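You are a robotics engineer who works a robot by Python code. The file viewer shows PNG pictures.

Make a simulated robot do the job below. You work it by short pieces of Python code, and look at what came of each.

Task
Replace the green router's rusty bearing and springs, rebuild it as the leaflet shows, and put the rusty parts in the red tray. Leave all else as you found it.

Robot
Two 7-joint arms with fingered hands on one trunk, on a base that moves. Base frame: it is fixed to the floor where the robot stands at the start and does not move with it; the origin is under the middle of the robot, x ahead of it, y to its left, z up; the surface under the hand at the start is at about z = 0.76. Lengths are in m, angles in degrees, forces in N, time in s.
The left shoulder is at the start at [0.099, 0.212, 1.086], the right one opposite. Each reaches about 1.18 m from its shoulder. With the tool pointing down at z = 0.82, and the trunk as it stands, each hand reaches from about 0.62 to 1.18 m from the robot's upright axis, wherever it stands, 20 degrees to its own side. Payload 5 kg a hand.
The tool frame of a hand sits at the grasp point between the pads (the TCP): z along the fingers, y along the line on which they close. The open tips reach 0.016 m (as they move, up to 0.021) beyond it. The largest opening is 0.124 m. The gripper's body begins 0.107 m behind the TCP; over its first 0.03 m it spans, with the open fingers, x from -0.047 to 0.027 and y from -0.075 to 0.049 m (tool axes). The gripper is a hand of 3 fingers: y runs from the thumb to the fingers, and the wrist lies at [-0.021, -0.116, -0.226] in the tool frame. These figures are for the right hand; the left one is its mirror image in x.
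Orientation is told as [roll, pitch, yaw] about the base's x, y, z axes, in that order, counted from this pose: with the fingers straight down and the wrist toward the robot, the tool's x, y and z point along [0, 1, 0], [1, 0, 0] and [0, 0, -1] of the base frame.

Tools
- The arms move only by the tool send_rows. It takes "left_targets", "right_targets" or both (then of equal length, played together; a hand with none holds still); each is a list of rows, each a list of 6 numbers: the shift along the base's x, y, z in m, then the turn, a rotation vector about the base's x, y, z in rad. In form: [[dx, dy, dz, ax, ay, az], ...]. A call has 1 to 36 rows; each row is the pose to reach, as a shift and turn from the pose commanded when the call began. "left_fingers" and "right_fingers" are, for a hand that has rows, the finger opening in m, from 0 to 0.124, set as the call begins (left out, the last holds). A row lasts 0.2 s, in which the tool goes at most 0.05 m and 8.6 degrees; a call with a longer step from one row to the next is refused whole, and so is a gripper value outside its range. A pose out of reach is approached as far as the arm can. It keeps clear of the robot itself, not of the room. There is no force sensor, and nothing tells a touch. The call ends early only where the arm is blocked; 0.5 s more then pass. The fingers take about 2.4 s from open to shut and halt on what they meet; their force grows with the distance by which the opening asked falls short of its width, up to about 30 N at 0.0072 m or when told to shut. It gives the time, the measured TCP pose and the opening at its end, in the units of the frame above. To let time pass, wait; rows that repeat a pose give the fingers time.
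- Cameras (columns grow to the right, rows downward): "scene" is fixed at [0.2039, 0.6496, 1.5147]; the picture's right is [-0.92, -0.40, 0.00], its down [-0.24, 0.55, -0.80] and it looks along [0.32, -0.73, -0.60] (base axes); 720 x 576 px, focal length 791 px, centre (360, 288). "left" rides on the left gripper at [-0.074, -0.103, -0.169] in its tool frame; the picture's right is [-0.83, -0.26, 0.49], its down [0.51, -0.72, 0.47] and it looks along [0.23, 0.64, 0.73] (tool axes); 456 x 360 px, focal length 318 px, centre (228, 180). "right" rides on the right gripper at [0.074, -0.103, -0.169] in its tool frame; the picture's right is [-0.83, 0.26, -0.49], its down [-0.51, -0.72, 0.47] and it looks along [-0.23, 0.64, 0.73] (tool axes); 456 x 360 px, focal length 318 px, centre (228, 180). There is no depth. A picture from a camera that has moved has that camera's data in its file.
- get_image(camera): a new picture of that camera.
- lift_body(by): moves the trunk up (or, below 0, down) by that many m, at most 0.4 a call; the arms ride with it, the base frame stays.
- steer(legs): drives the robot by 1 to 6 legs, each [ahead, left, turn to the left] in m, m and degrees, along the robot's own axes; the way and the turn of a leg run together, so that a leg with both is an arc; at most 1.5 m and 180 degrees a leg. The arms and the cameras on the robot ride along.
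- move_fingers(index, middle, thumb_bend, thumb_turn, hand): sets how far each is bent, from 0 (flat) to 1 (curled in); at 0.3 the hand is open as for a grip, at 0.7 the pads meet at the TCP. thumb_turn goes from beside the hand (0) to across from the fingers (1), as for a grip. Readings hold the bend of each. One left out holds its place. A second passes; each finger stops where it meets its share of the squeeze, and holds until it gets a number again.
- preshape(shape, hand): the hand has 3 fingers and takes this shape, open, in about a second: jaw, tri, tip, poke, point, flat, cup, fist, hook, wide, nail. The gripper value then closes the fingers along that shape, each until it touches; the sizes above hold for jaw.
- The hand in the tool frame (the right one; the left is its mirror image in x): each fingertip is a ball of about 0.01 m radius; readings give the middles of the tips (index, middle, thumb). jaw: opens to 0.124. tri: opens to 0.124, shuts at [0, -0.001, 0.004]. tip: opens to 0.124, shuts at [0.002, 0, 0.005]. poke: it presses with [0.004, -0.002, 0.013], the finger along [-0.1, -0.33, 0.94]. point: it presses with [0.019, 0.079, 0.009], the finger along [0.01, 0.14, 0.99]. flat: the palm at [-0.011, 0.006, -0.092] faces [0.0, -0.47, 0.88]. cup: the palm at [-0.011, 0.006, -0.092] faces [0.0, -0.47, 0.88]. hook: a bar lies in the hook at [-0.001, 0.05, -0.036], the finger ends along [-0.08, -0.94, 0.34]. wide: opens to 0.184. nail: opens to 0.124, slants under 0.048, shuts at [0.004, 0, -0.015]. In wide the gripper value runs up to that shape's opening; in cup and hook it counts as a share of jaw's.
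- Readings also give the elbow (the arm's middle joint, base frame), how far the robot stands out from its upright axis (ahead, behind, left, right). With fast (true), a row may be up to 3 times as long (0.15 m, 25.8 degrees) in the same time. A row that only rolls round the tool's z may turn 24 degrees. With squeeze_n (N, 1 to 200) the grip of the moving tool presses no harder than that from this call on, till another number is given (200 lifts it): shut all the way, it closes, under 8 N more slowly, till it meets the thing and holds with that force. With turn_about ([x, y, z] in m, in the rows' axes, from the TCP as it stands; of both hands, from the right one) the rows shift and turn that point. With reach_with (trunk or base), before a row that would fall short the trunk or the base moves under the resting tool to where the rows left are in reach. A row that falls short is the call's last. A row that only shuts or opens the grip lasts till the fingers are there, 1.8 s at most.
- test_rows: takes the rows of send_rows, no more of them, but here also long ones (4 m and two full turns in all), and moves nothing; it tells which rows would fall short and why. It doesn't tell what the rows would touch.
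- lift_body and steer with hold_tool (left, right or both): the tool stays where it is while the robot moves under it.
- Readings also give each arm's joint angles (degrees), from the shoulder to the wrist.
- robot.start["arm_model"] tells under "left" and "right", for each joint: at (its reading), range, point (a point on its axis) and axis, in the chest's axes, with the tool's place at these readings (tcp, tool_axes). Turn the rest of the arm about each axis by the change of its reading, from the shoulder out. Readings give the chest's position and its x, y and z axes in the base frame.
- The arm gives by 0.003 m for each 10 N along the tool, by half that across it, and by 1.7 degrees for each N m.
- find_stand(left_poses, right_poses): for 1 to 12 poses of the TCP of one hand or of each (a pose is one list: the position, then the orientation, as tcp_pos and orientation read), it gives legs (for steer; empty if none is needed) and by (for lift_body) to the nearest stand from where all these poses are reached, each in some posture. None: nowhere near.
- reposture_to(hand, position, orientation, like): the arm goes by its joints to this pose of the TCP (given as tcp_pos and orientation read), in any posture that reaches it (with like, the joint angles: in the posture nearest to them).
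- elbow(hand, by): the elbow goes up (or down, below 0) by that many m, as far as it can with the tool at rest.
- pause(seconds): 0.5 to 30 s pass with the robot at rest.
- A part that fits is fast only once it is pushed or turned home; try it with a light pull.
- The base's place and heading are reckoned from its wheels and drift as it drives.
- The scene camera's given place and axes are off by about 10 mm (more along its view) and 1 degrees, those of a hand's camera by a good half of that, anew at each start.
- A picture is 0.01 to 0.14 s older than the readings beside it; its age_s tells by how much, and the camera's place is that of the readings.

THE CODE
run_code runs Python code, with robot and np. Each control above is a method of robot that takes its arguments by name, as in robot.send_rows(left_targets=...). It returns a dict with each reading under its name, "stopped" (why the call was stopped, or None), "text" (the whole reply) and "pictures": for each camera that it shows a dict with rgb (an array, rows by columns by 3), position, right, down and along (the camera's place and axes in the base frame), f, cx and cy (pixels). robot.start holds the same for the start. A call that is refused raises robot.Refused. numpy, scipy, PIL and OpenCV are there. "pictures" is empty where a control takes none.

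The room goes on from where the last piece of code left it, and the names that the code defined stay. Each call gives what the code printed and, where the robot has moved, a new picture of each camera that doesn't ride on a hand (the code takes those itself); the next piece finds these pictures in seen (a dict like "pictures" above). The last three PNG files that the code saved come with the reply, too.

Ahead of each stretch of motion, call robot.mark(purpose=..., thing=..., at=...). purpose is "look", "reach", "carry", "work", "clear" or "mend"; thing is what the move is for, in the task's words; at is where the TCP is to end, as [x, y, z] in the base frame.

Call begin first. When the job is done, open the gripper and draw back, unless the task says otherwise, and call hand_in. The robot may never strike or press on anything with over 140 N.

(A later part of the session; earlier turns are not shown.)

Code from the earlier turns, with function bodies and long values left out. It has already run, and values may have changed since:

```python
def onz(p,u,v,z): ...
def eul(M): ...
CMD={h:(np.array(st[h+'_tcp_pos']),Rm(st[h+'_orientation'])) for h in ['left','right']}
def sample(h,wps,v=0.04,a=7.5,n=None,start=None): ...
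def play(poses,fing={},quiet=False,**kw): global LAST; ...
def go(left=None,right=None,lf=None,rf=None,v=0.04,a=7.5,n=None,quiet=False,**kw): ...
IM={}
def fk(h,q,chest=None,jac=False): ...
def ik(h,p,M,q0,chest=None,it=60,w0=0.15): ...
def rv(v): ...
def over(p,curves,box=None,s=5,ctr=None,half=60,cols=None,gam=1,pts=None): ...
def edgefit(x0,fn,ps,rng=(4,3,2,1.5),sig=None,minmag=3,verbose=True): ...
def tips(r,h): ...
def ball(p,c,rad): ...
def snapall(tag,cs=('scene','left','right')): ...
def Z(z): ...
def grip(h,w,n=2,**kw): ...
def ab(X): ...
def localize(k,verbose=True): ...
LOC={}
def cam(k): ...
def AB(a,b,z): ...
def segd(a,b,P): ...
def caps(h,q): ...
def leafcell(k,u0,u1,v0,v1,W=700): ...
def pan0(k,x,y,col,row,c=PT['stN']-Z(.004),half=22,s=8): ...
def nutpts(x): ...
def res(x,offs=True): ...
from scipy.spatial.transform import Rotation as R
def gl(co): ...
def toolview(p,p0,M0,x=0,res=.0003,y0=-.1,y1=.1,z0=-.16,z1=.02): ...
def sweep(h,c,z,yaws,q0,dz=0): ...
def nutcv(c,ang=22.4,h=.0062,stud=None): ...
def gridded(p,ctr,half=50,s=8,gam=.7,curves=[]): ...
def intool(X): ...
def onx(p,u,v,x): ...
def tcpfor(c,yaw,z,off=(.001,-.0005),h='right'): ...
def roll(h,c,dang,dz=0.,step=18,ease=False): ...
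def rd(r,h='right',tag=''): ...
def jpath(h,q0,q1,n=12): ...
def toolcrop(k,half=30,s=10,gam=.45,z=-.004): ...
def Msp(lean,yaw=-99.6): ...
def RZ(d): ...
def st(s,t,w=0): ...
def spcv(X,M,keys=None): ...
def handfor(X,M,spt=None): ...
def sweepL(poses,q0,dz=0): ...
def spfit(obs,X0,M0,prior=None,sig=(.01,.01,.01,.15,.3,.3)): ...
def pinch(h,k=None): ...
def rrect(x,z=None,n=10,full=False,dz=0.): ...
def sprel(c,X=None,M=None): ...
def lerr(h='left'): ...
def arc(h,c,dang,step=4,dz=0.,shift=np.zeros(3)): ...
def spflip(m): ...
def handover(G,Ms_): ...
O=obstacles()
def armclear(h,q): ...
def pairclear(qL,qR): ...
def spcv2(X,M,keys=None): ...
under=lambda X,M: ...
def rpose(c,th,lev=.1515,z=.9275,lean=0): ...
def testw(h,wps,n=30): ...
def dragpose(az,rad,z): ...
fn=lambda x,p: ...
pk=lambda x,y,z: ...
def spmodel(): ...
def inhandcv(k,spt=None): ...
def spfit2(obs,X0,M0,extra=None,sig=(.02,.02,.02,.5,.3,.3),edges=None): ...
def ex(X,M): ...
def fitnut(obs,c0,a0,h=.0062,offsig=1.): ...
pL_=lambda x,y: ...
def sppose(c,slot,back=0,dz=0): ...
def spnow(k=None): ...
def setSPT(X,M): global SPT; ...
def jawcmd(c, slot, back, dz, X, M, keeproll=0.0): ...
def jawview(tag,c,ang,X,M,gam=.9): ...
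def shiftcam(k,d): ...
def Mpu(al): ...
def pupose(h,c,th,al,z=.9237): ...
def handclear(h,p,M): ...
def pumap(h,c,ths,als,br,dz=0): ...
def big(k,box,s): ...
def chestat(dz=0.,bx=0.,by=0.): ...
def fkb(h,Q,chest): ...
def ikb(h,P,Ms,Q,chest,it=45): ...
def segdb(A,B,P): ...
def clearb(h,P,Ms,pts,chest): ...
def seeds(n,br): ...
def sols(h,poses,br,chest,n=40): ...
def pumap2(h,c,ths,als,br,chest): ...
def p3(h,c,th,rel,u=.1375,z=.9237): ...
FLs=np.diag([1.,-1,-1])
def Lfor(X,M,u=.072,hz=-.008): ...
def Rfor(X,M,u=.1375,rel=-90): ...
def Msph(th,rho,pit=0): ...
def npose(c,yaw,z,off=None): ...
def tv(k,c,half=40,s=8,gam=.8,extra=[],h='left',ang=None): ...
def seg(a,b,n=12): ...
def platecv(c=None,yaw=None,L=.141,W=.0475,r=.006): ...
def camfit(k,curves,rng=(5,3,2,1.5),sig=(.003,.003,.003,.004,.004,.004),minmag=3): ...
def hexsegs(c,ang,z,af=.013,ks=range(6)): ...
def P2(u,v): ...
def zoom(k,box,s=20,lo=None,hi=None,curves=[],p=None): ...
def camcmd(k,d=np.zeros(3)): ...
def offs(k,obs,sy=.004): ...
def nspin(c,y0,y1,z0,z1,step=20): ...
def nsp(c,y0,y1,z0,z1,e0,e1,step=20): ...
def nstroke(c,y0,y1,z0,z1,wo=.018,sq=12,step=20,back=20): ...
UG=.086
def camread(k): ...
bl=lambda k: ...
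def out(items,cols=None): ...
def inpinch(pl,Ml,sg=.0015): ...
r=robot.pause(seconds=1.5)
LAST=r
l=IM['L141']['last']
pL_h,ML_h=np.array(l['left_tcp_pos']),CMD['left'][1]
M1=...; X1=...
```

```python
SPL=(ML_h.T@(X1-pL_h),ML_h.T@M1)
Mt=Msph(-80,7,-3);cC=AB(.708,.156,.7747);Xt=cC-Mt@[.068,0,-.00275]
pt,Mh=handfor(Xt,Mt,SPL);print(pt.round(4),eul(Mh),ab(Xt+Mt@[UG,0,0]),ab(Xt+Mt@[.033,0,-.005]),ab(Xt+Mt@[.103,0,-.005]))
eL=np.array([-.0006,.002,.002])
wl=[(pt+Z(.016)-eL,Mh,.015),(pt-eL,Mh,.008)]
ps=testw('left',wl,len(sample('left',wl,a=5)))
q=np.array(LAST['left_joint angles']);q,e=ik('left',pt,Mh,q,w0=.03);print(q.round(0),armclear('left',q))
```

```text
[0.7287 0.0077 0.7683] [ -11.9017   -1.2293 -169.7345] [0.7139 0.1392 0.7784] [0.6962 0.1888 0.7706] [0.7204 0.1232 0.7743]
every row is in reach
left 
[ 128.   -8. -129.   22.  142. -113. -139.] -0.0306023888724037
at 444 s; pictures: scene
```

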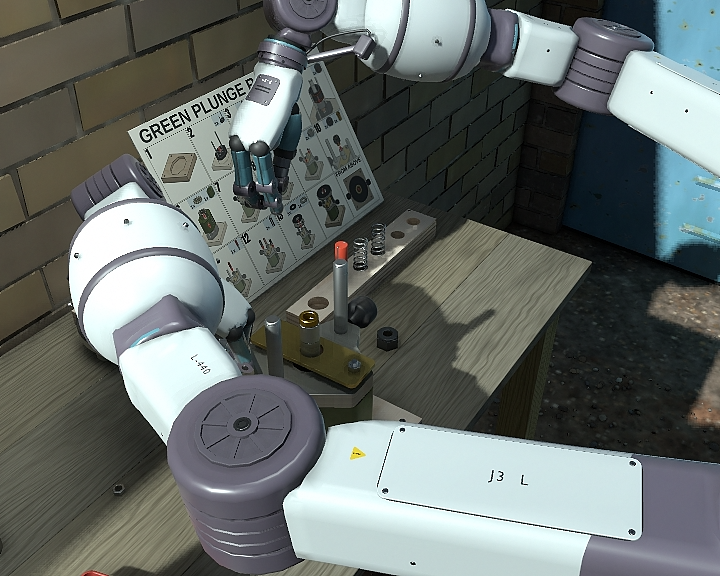

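```python
Mh=Msph(-80,5,-2)@FLs
def gpose(c,hz=-.007): return c-Mh@[-.0035,0,hz]
cG=AB(.709,.141,.7735);pt=gpose(cG);print(pt.round(4),eul(Mh))
cG2=cG-RZ(-80)[:,0]*.018;print(ab(cG2),ab(cG-RZ(-80)[:,0]*.053))
for pp in(pt,gpose(cG2)):
    q=np.array(LAST['left_joint angles']);q,e=ik('left',pp,Mh,q,w0=.0);print(q.round(0),{n:round(min(segd(a,b,P).min()-r for P in O.values()),3).item() for n,a,b,r in caps('left',q)},fk('left',q,jac=True)[2][3].round(3))
print(LAST['left_joint angles'],armclear('left',np.array(LAST['left_joint angles'])),armclear('left',np.array(IM['L138']['last']['left_joint angles'])))
```

```text
[0.724  0.0084 0.7667] [   2.0076    4.9969 -169.8251]
[0.7028 0.1579 0.7735] [0.6906 0.1907 0.7735]
[ 121.   10.  -86.   50.  109. -107. -128.] {'fore': -0.008, 'fore2': 0.039, 'wrist': 0.092, 'hand': 0.056, 'cam': 0.127} [0.456 0.263 1.02 ]
[ 120.   13.  -86.   52.  109. -107. -128.] {'fore': 0.005, 'fore2': 0.051, 'wrist': 0.109, 'hand': 0.048, 'cam': 0.144} [0.453 0.282 1.019]
[121.5, 15.7, -84.3, 59.1, 111.3, -107.4, -124.1] 0.016097903436842434 0.009594258272068154
at 444 s; pictures: none, as the robot has not moved
```

```python
p=cam('R141');print([ab(onz(p,150+(u-1150)/7,120+v/7,.769)).round(4) for u,v in[(1328,478),(1289,538),(1541,703),(1571,637)]])
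p=cam('L141');print([ab(onz(p,170+u/5,110+v/5,.769)).round(4) for u,v in[(511,572),(627,549)]])
q=np.array(LAST['left_joint angles']);pts=fk('left',q,jac=True)[2];p=cam('S137') if 'S137' in IM else cam('S136')
q=np.array(IM['S136']['last']['left_joint angles']);pts=fk('left',q,jac=True)[2];p=cam('S136')
out([over(p,[ball(p,pts[3]+(pts[5]-pts[3])*f,r_) for f,r_ in[(0,.06),(.2,.045),(.36,.05),(.6,.08),(.8,.06),(1,.05)]],box=(40,160,420,576),s=3)])
```

```text
[array([0.6807, 0.128 , 0.769 ]), array([0.6805, 0.1109, 0.769 ]), array([0.74  , 0.1117, 0.769 ]), array([0.7396, 0.1293, 0.769 ])]
[array([0.678, 0.181, 0.769]), array([0.6778, 0.198 , 0.769 ])]
at 444 s; pictures: v172.png
```

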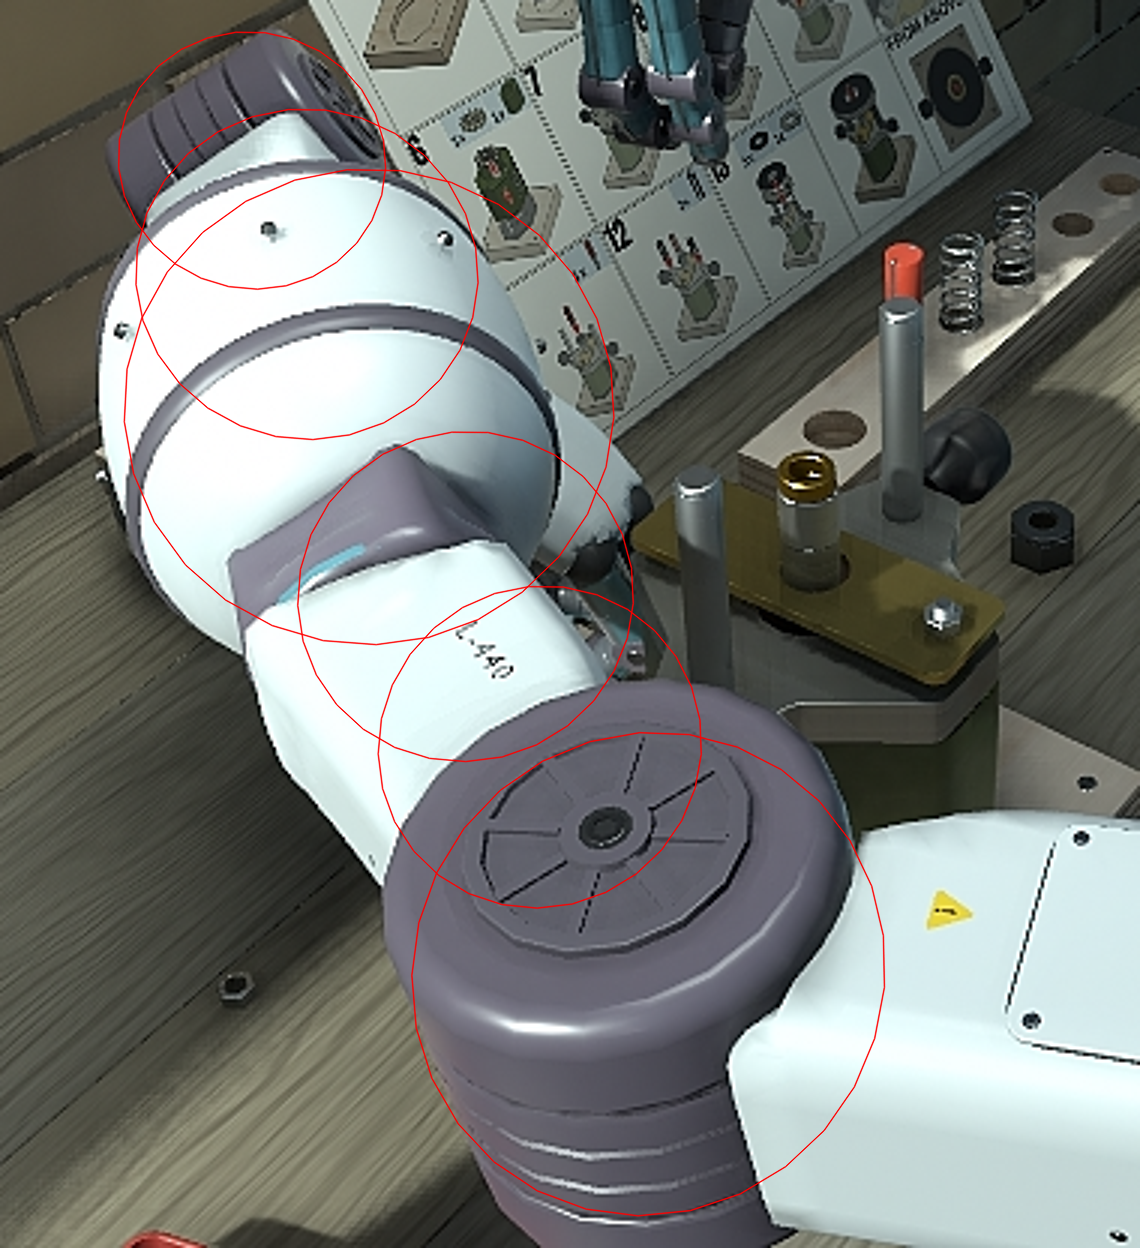

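```python
cG=AB(.706,.146,.7733);pt=gpose(cG)
robot.mark(purpose='mend',thing='spanner',at=[*pt])
wl=[(pt+Z(.026)-eL,Mh,.014),(pt+Z(.006)-eL,Mh,.01),(pt-eL,Mh,.005)]
r=go(left=wl,quiet=True);rd(r,'left');print(np.array(r['left_tcp_pos'])-pt)
snapall(142,('left','right'));LOC['L142']=camread('L142');localize('R142')
Mt=Msph(-80,0,0);Xt=AB(.706,.146,.7713)-Mt@[UG,0,-.00275]
out([over(cam('L142'),spcv(Xt,Mt),box=(170,110,400,260),s=5,gam=.7),over(cam('R142'),spcv(Xt,Mt),box=(160,140,250,245),s=7,gam=.7)],2)
```

```text
t 445.9 w 0.0031 [0.722, 0.0124, 0.7677] [1.9, 5.2, -170.0] err [-0.6  0.6  3.2] [-0.0065, 0.0125, -0.0127] [-0.0025, -0.0132, -0.0177] None 
[ 0.     -0.0014  0.0012]
R142 16 dp [-0.4 -1.5 -0.4] [0.23 0.04 0.18] sd [0.38 0.21 0.35]
at 446 s; pictures: scene, v173.png
```

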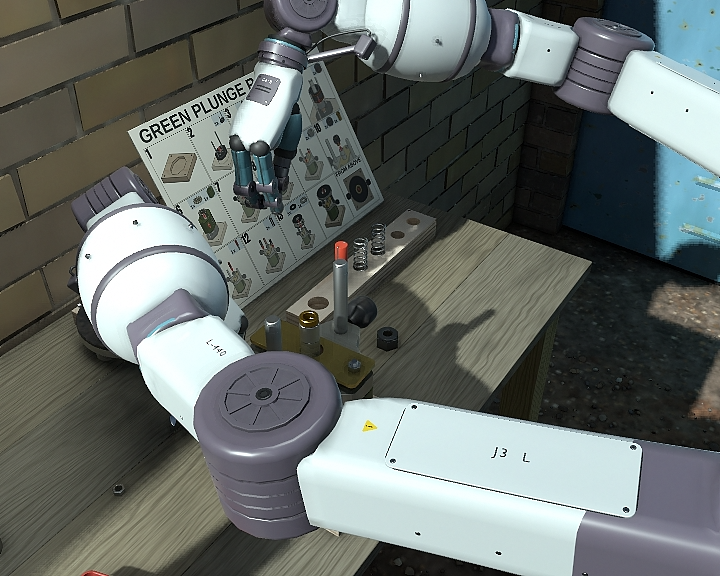

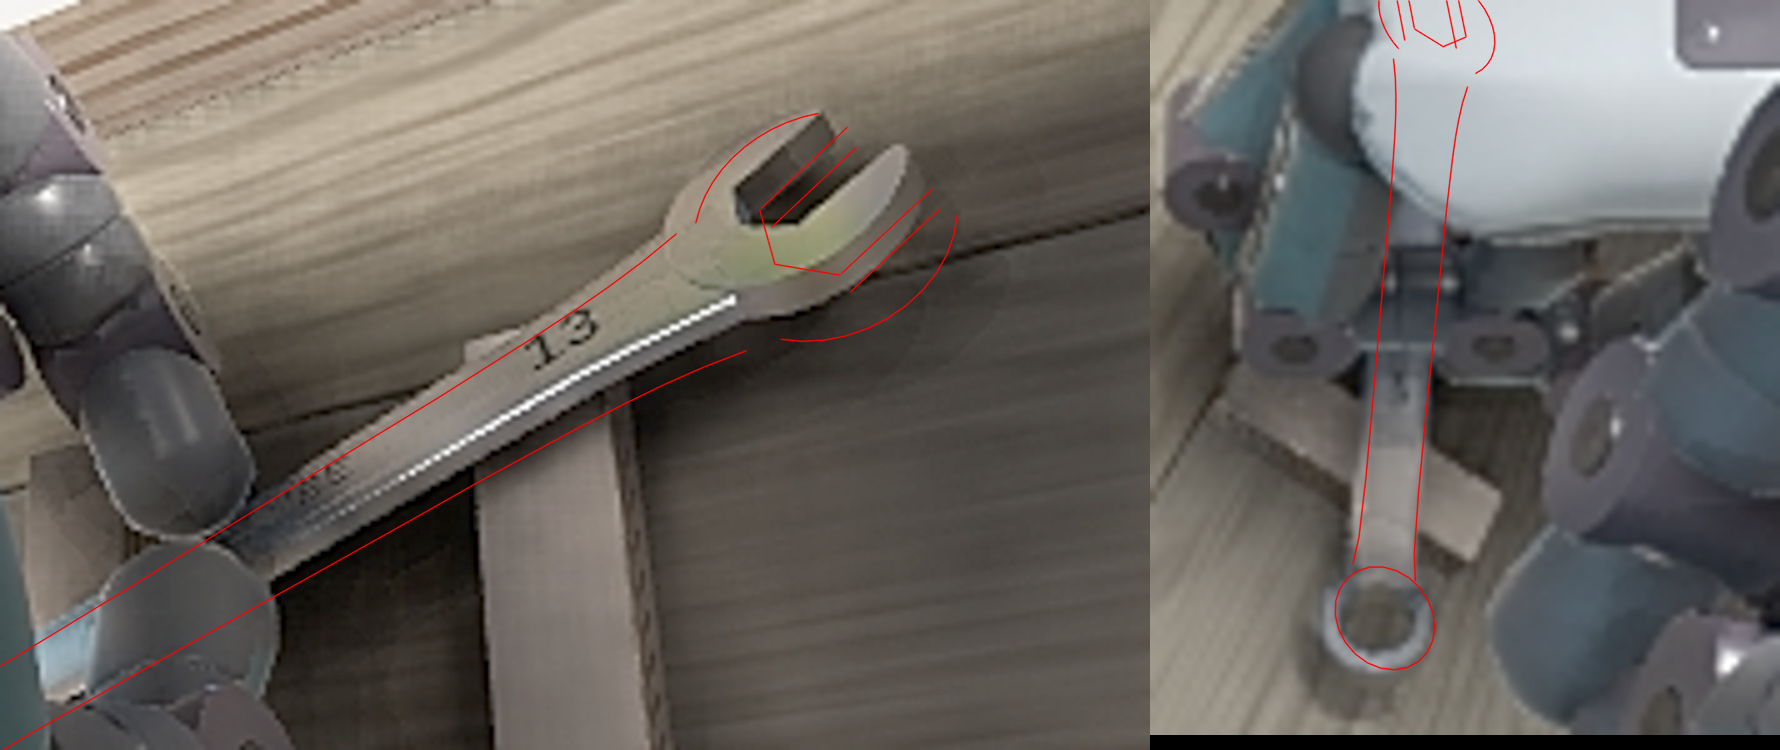

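```python
p0=CMD['left'][0]-Z(.002)+[.001,0,0]
r=play({'left':[(p0,Mh)]},quiet=True)
r=play({'left':[(p0,Mh)]+[(p0-RZ(-80)[:,0]*s,Mh) for s in(.006,.013,.017)]},{'left':.018},quiet=True);rd(r,'left')
snapall(143,('left','right'));LOC['L143']=camread('L143');localize('R143')
T=tips(r,'left')
out([over(cam('L143'),spcv(Xt,Mt)+bl('L143'),box=(170,130,400,280),s=5,gam=.7),over(cam('R143'),spcv(Xt,Mt)+bl('R143'),box=(160,140,250,245),s=7,gam=.7)],2)
```

```text
t 448.4 w 0.0189 [0.7186, 0.0299, 0.7634] [2.0, 5.2, -169.8] err [-2.   1.3  0.9] [-0.0044, 0.0195, -0.0137] [-0.0029, -0.0199, -0.0159] None 
R143 22 dp [-1.1 -1.7 -0.4] [0.2  0.14 0.19] sd [0.37 0.17 0.33]
at 448 s; pictures: scene, v174.png
```

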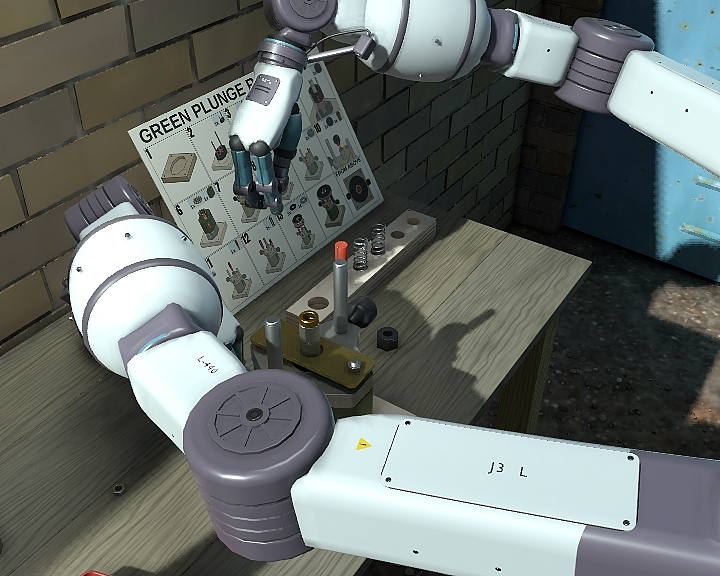

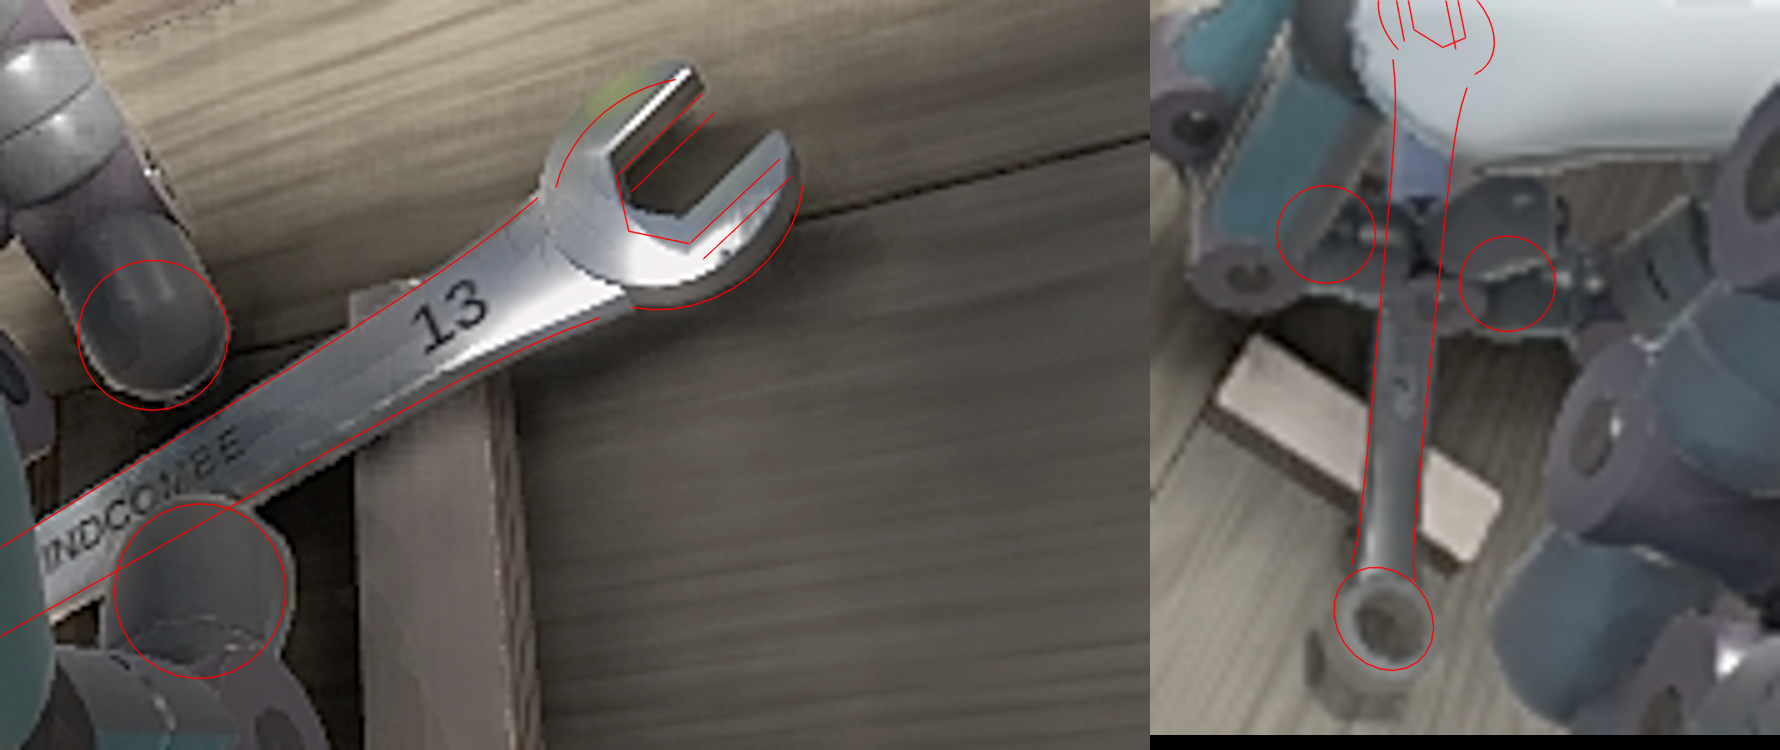

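```python
UG=.069;Mh2=Msph(-79,1,0)@FLs
cG=Xt+Mt@[UG,-.0003,-.00275];Mh=Mh2;pt=gpose(cG,-.0088);eL=np.array([-.0013,.001,.0015]);print(pt,LAST['left_tcp_pos'])
r=play({'left':[(pt-eL,Mh)]},quiet=True);rd(r,'left');print(np.array(r['left_tcp_pos'])-pt,r['left_joint angles'])
r=grip('left',0.,n=1,squeeze_n=5);r=grip('left',0.,n=1,squeeze_n=16)
robot.mark(purpose='carry',thing='spanner',at=[.69,.02,.97])
r=go(left=[(CMD['left'][0]+Z(.028),None,.01)],quiet=True);rd(r,'left')
snapall(144,('left','right'));LOC['L144']=camread('L144');localize('R144');T=tips(r,'left')
out([over(cam('L144'),spcv(Xt+Z(.028),Mt)+bl('L144'),box=(170,130,400,280),s=5,gam=.7),over(cam('R144'),spcv(Xt+Z(.028),Mt)+bl('R144'),box=(160,130,250,235),s=7,gam=.7)],2)
```

```text
[0.7183 0.0307 0.7625] [0.7186, 0.0299, 0.7634]
 t 449.1 w 0.0189 [0.7177, 0.0303, 0.7608] [0.1, 0.9, -168.8] err [-1.9  0.6 -0.2] [-0.0044, 0.0195, -0.0137] [-0.0029, -0.0199, -0.0159] None 
[-0.0006 -0.0004 -0.0017] [119.6, 10.5, -85.4, 46.7, 110.3, -111.2, -127.9]
left t 450.4 w 0.0077 tips [[-0.0065, 0.0114, -0.0147], [0.0132, -0.0039, -0.0631], [-0.0026, -0.0155, -0.0171]] err [-1.   0.5  2.4] [0.0, 0.9, -168.7] None
left t 450.9 w 0.0074 tips [[-0.0065, 0.0114, -0.0147], [0.0125, -0.0041, -0.0657], [-0.0026, -0.0155, -0.0171]] err [-1.1  0.4  2.5] [-0.1, 0.9, -168.7] None
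 t 452.2 w 0.0027 [0.7184, 0.0309, 0.7909] [-0.1, 0.9, -168.7] err [-1.2  1.2  1.9] [-0.0058, 0.0097, -0.0144] [-0.0031, -0.0162, -0.0149] None 
R144 23 dp [-1.3 -2.  -0.7] [0.26 0.14 0.22] sd [0.36 0.16 0.33]
at 452 s; pictures: scene, v175.png
```

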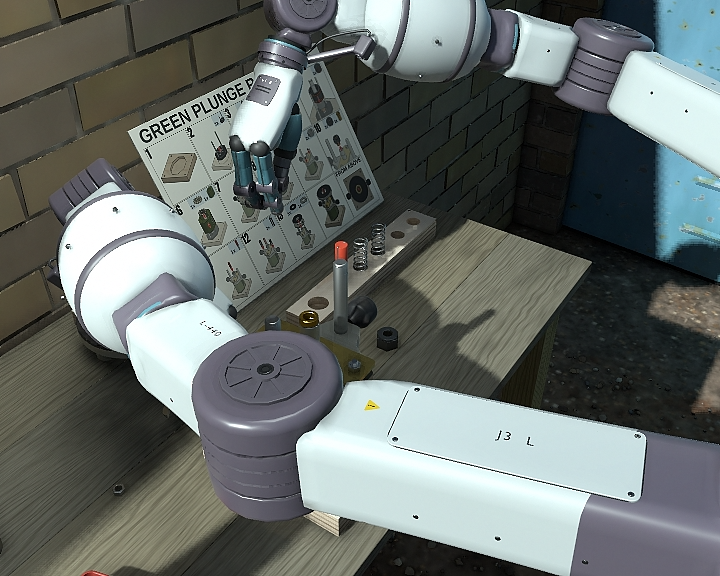

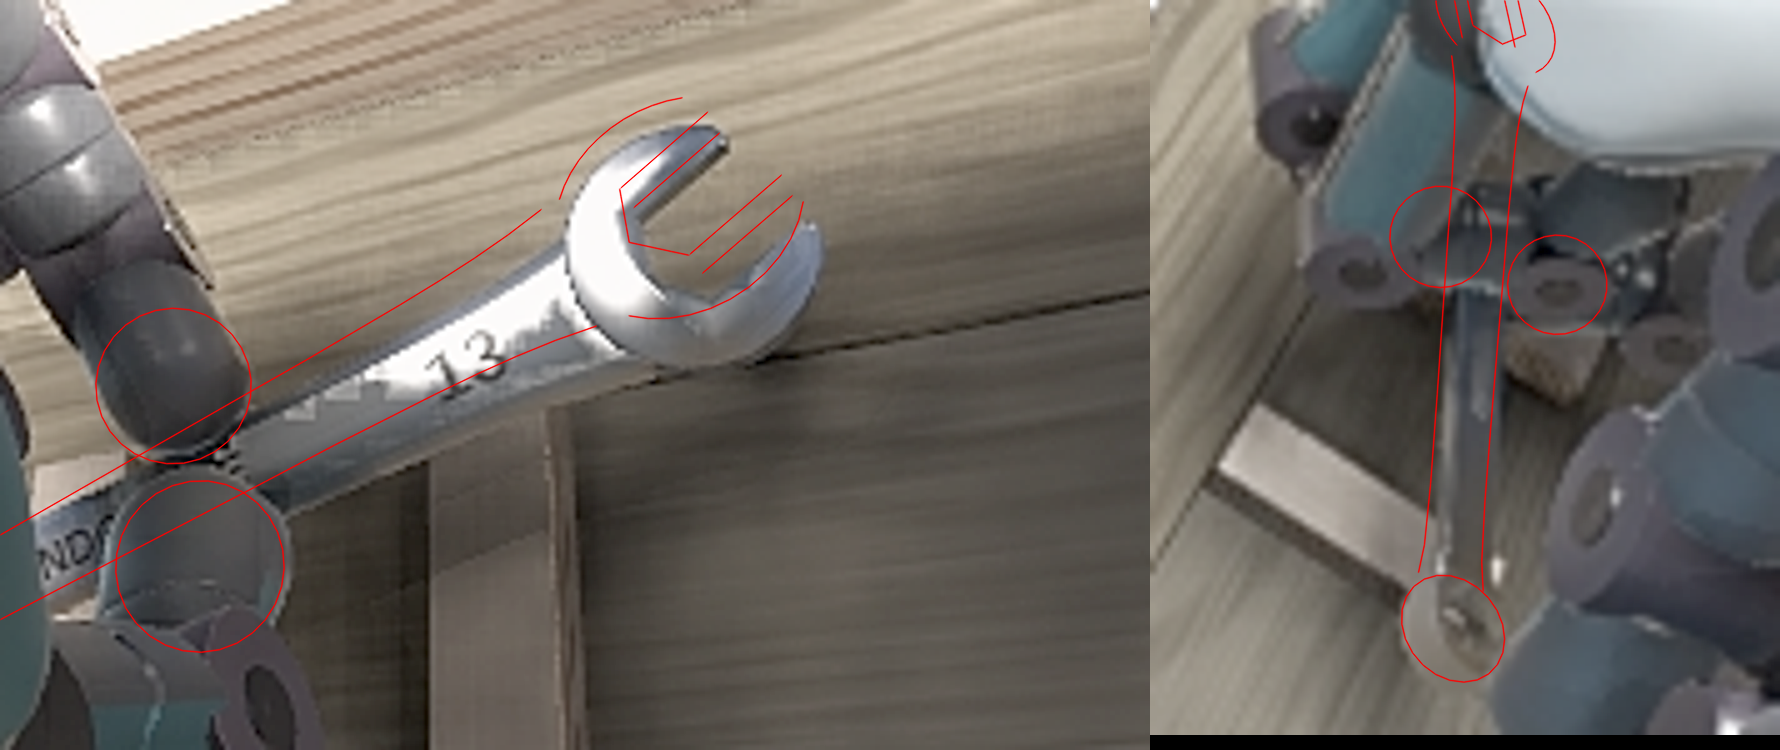

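```python
out([zoom('L144',(275,148,345,210),13),zoom('R144',(185,200,225,240),20)],2)
```

```text
at 452 s; pictures: v176.png
```

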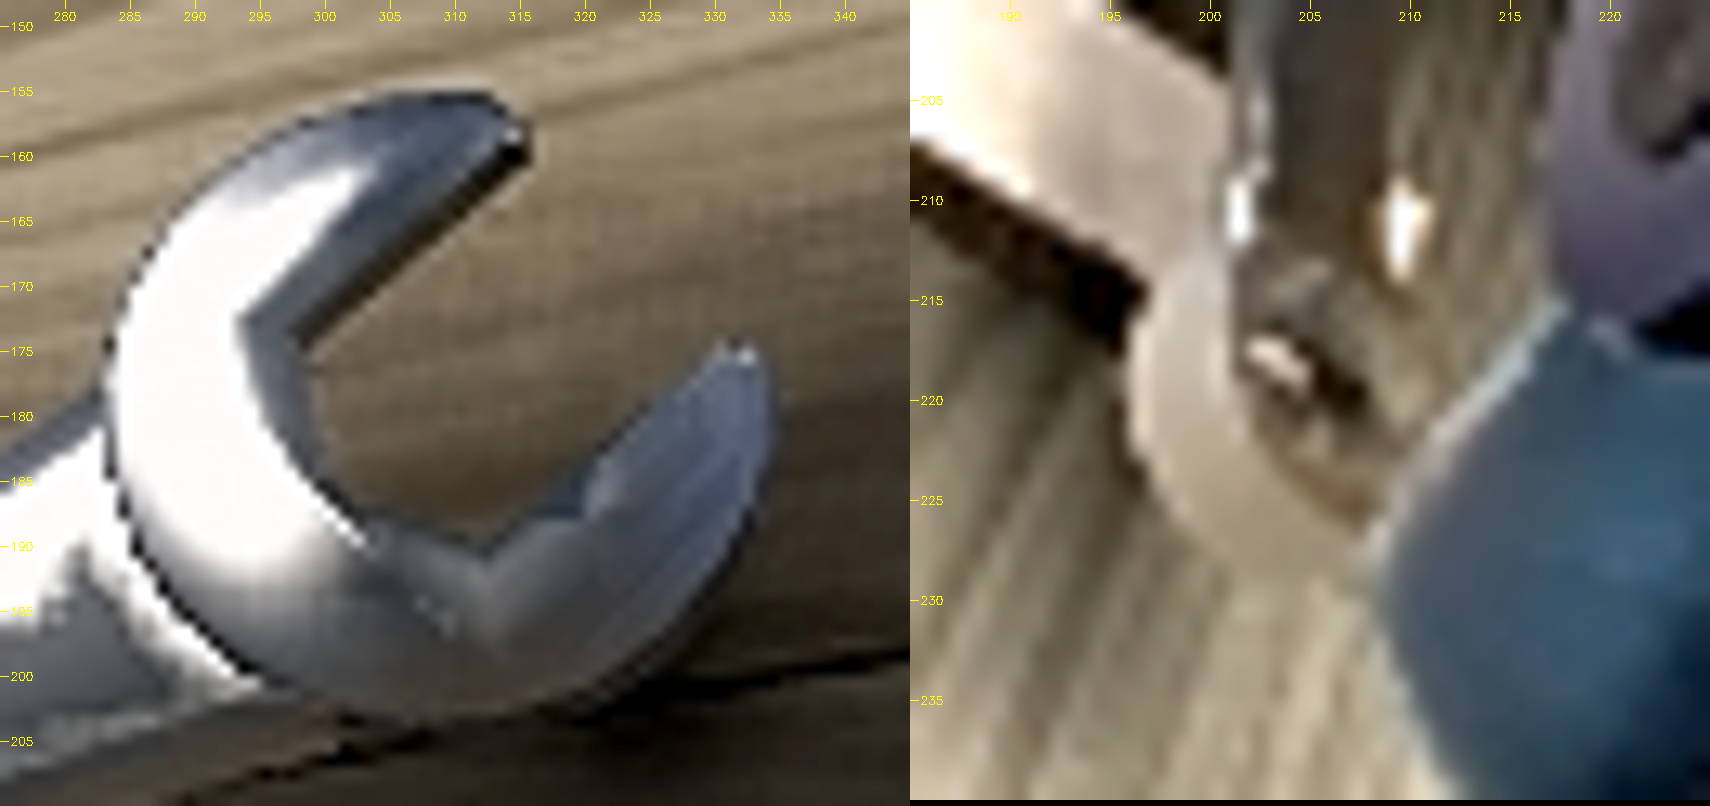

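```python
l=IM['L144']['last'];pL_h,ML_h=np.array(l['left_tcp_pos']),CMD['left'][1]
X1,M1=spfit2([('L144','tr',315,158.3),('L144','cr',297,173.8),('L144','apex',300.5,186),('L144','cl',312.3,191.3),('L144','tl',331,174.7),('R144','ring',206.5,219.5,1.)],Xt+Z(.028),Msph(-79,-25,0),inpinch(pL_h,ML_h,.002))
print('in hand',(ML_h.T@(X1+M1@[UG,0,-.00275]-pL_h)).round(4),R.from_matrix((ML_h@FLs).T@M1).as_euler('xyz',degrees=True).round(1))
r=robot.pause(seconds=1.2);LAST=r;rd(r,'left')
snapall(145,('left','right'));LOC['L145']=camread('L145')
out([over(cam('L144'),spcv(X1,M1),box=(170,140,360,260),s=5,gam=.7),over(cam('L145'),spcv(X1,M1),box=(170,140,360,260),s=5,gam=.7)],2)
```

```text
res [-0.6 -1.   0.   1.1 -0.5  0.1 -0.4 -1.4  1.3  1.2  0.2 -0.5  0.4 -0.1  1.2] sd [0.0011 0.0003 0.0019 0.1246 0.0178 0.0098]
X [0.7074 0.1018 0.7946] roll,pitch,yaw [-24.5  -4.5 -79.8]
in hand [-0.0028 -0.0007 -0.0066] [-25.5  -4.5  -0.7]
 t 453.4 w 0.0006 [0.7183, 0.0311, 0.7909] [0.0, 0.9, -168.7] err [-1.3  1.4  1.9] [-0.0076, 0.0083, -0.0148] [-0.0035, -0.0159, -0.0154] None
at 453 s; pictures: scene, v177.png
```

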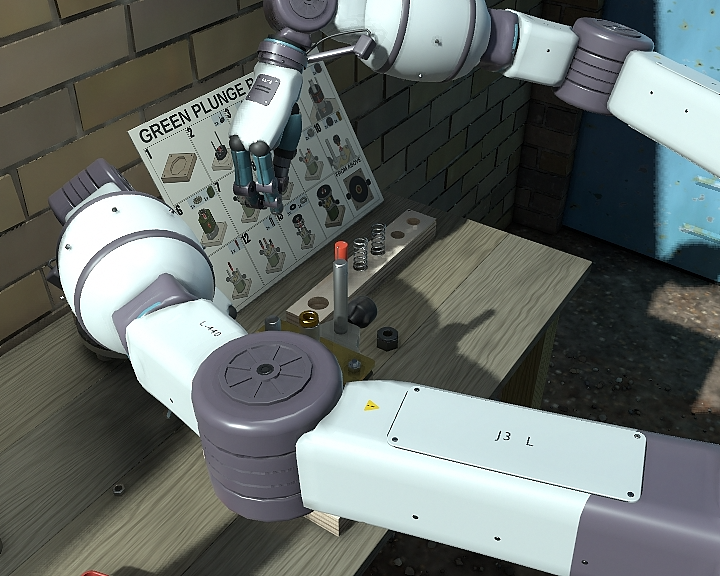

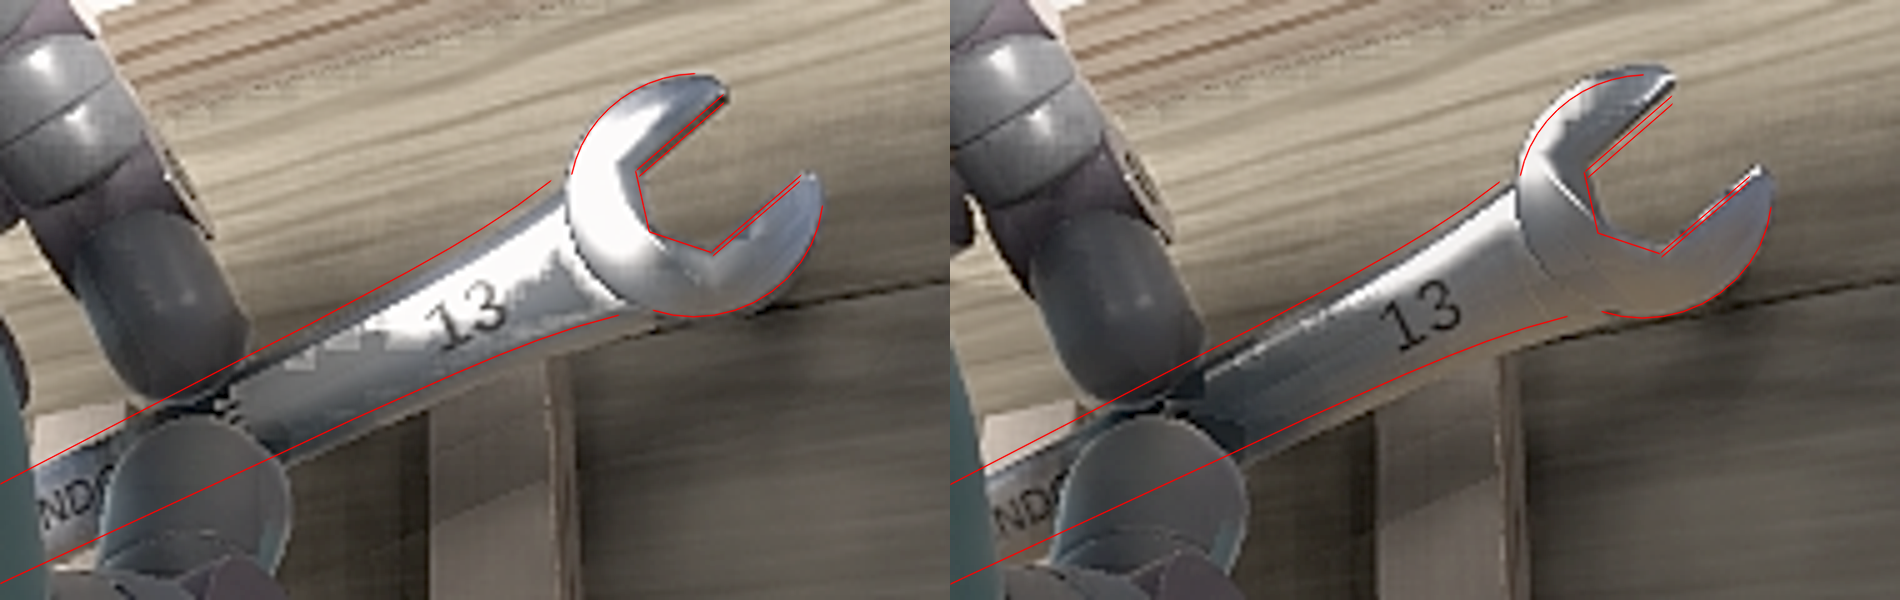

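```python
def spedge(ks,X0,M0,keys=('wl','wr','bl','br','ol','or'),extra=[],sig=(.002,.002,.002,.15,.03,.03),rng=(4,3,2,1.5),piv=.069):
    c=np.array([piv,0,-.00275])
    def pose(x): M=M0@rv(x[3:]);return X0+M0@c+x[:3]-M@c,M
    def fn(x,p):
        X,M=pose(x);kk=keys[p['cam']] if isinstance(keys,dict) else keys
        return spcv(X,M,kk) if kk else []
    x=edgefit(np.zeros(6),fn,[cam(k) for k in ks],rng=rng,sig=sig);X,M=pose(x);print('X',X.round(4),R.from_matrix(M).as_euler('xyz',degrees=True).round(1));return X,M
out([zoom('L145',(275,148,345,210),13),zoom('R145',(185,200,225,240),20)],2)
```

```text
at 453 s; pictures: v178.png
```

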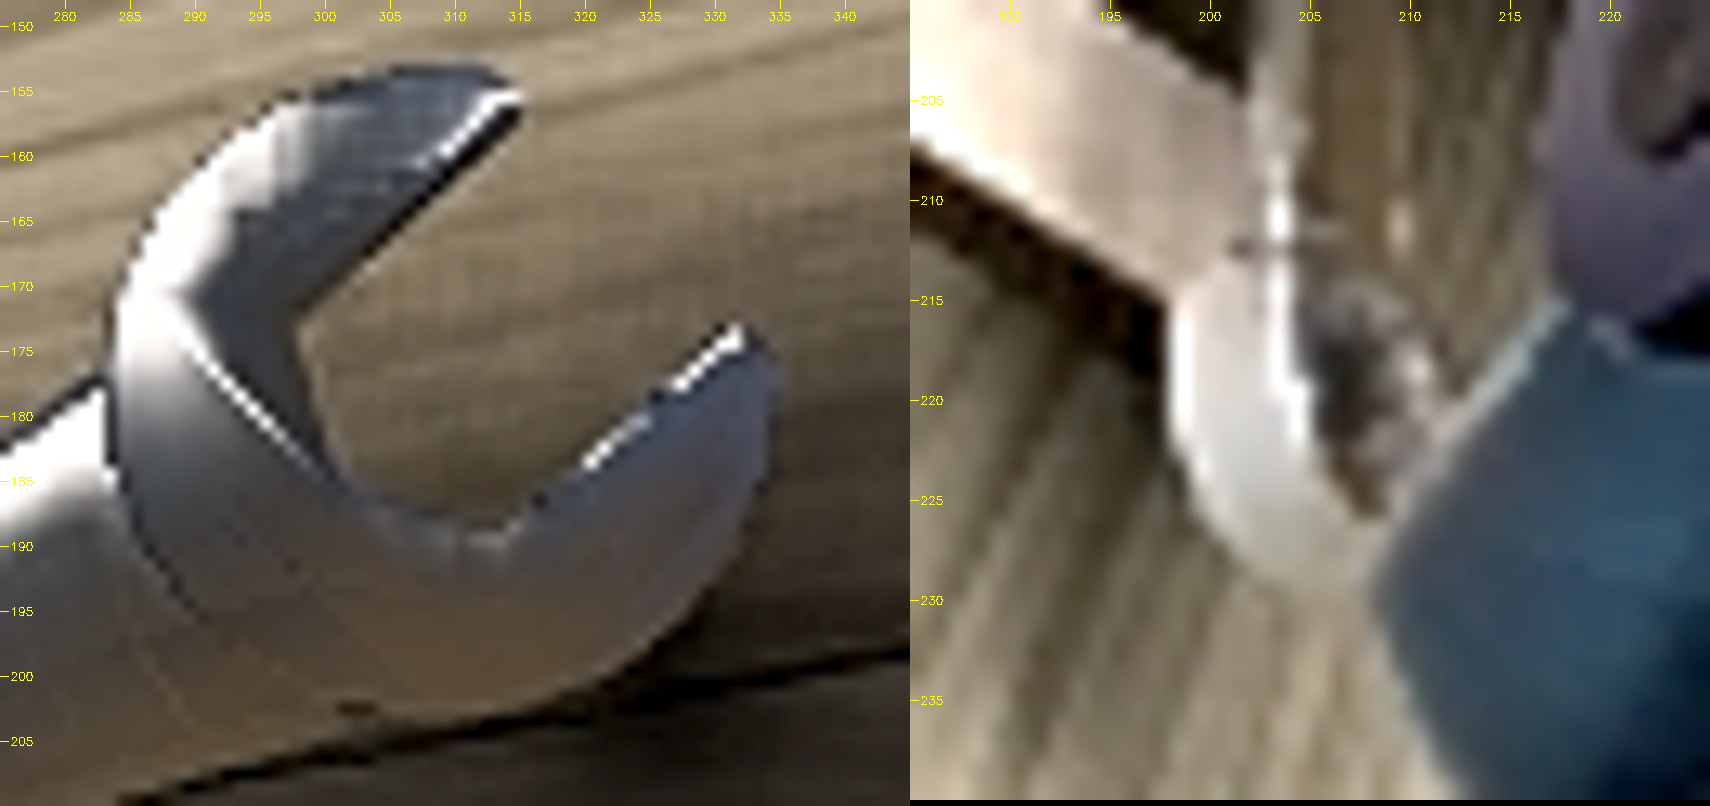

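```python
robot.mark(purpose='mend',thing='spanner',at=[*(CMD['left'][0]-Z(.013))])
r=go(left=[(CMD['left'][0]-Z(.013),None,.004)],quiet=True);rd(r,'left')
snapall(146,('left','right'))
out([zoom('L145',(170,140,360,260),5),zoom('L146',(170,140,360,260),5),zoom('R145',(175,160,245,240),8),zoom('R146',(175,160,245,240),8)],2)
```

```text
t 454.8 w 0.0006 [0.7199, 0.0315, 0.7784] [0.0, 0.9, -168.7] err [0.3 1.8 2.4] [-0.0059, 0.0085, -0.0151] [-0.0037, -0.0156, -0.015] None
at 455 s; pictures: scene, v179.png
```

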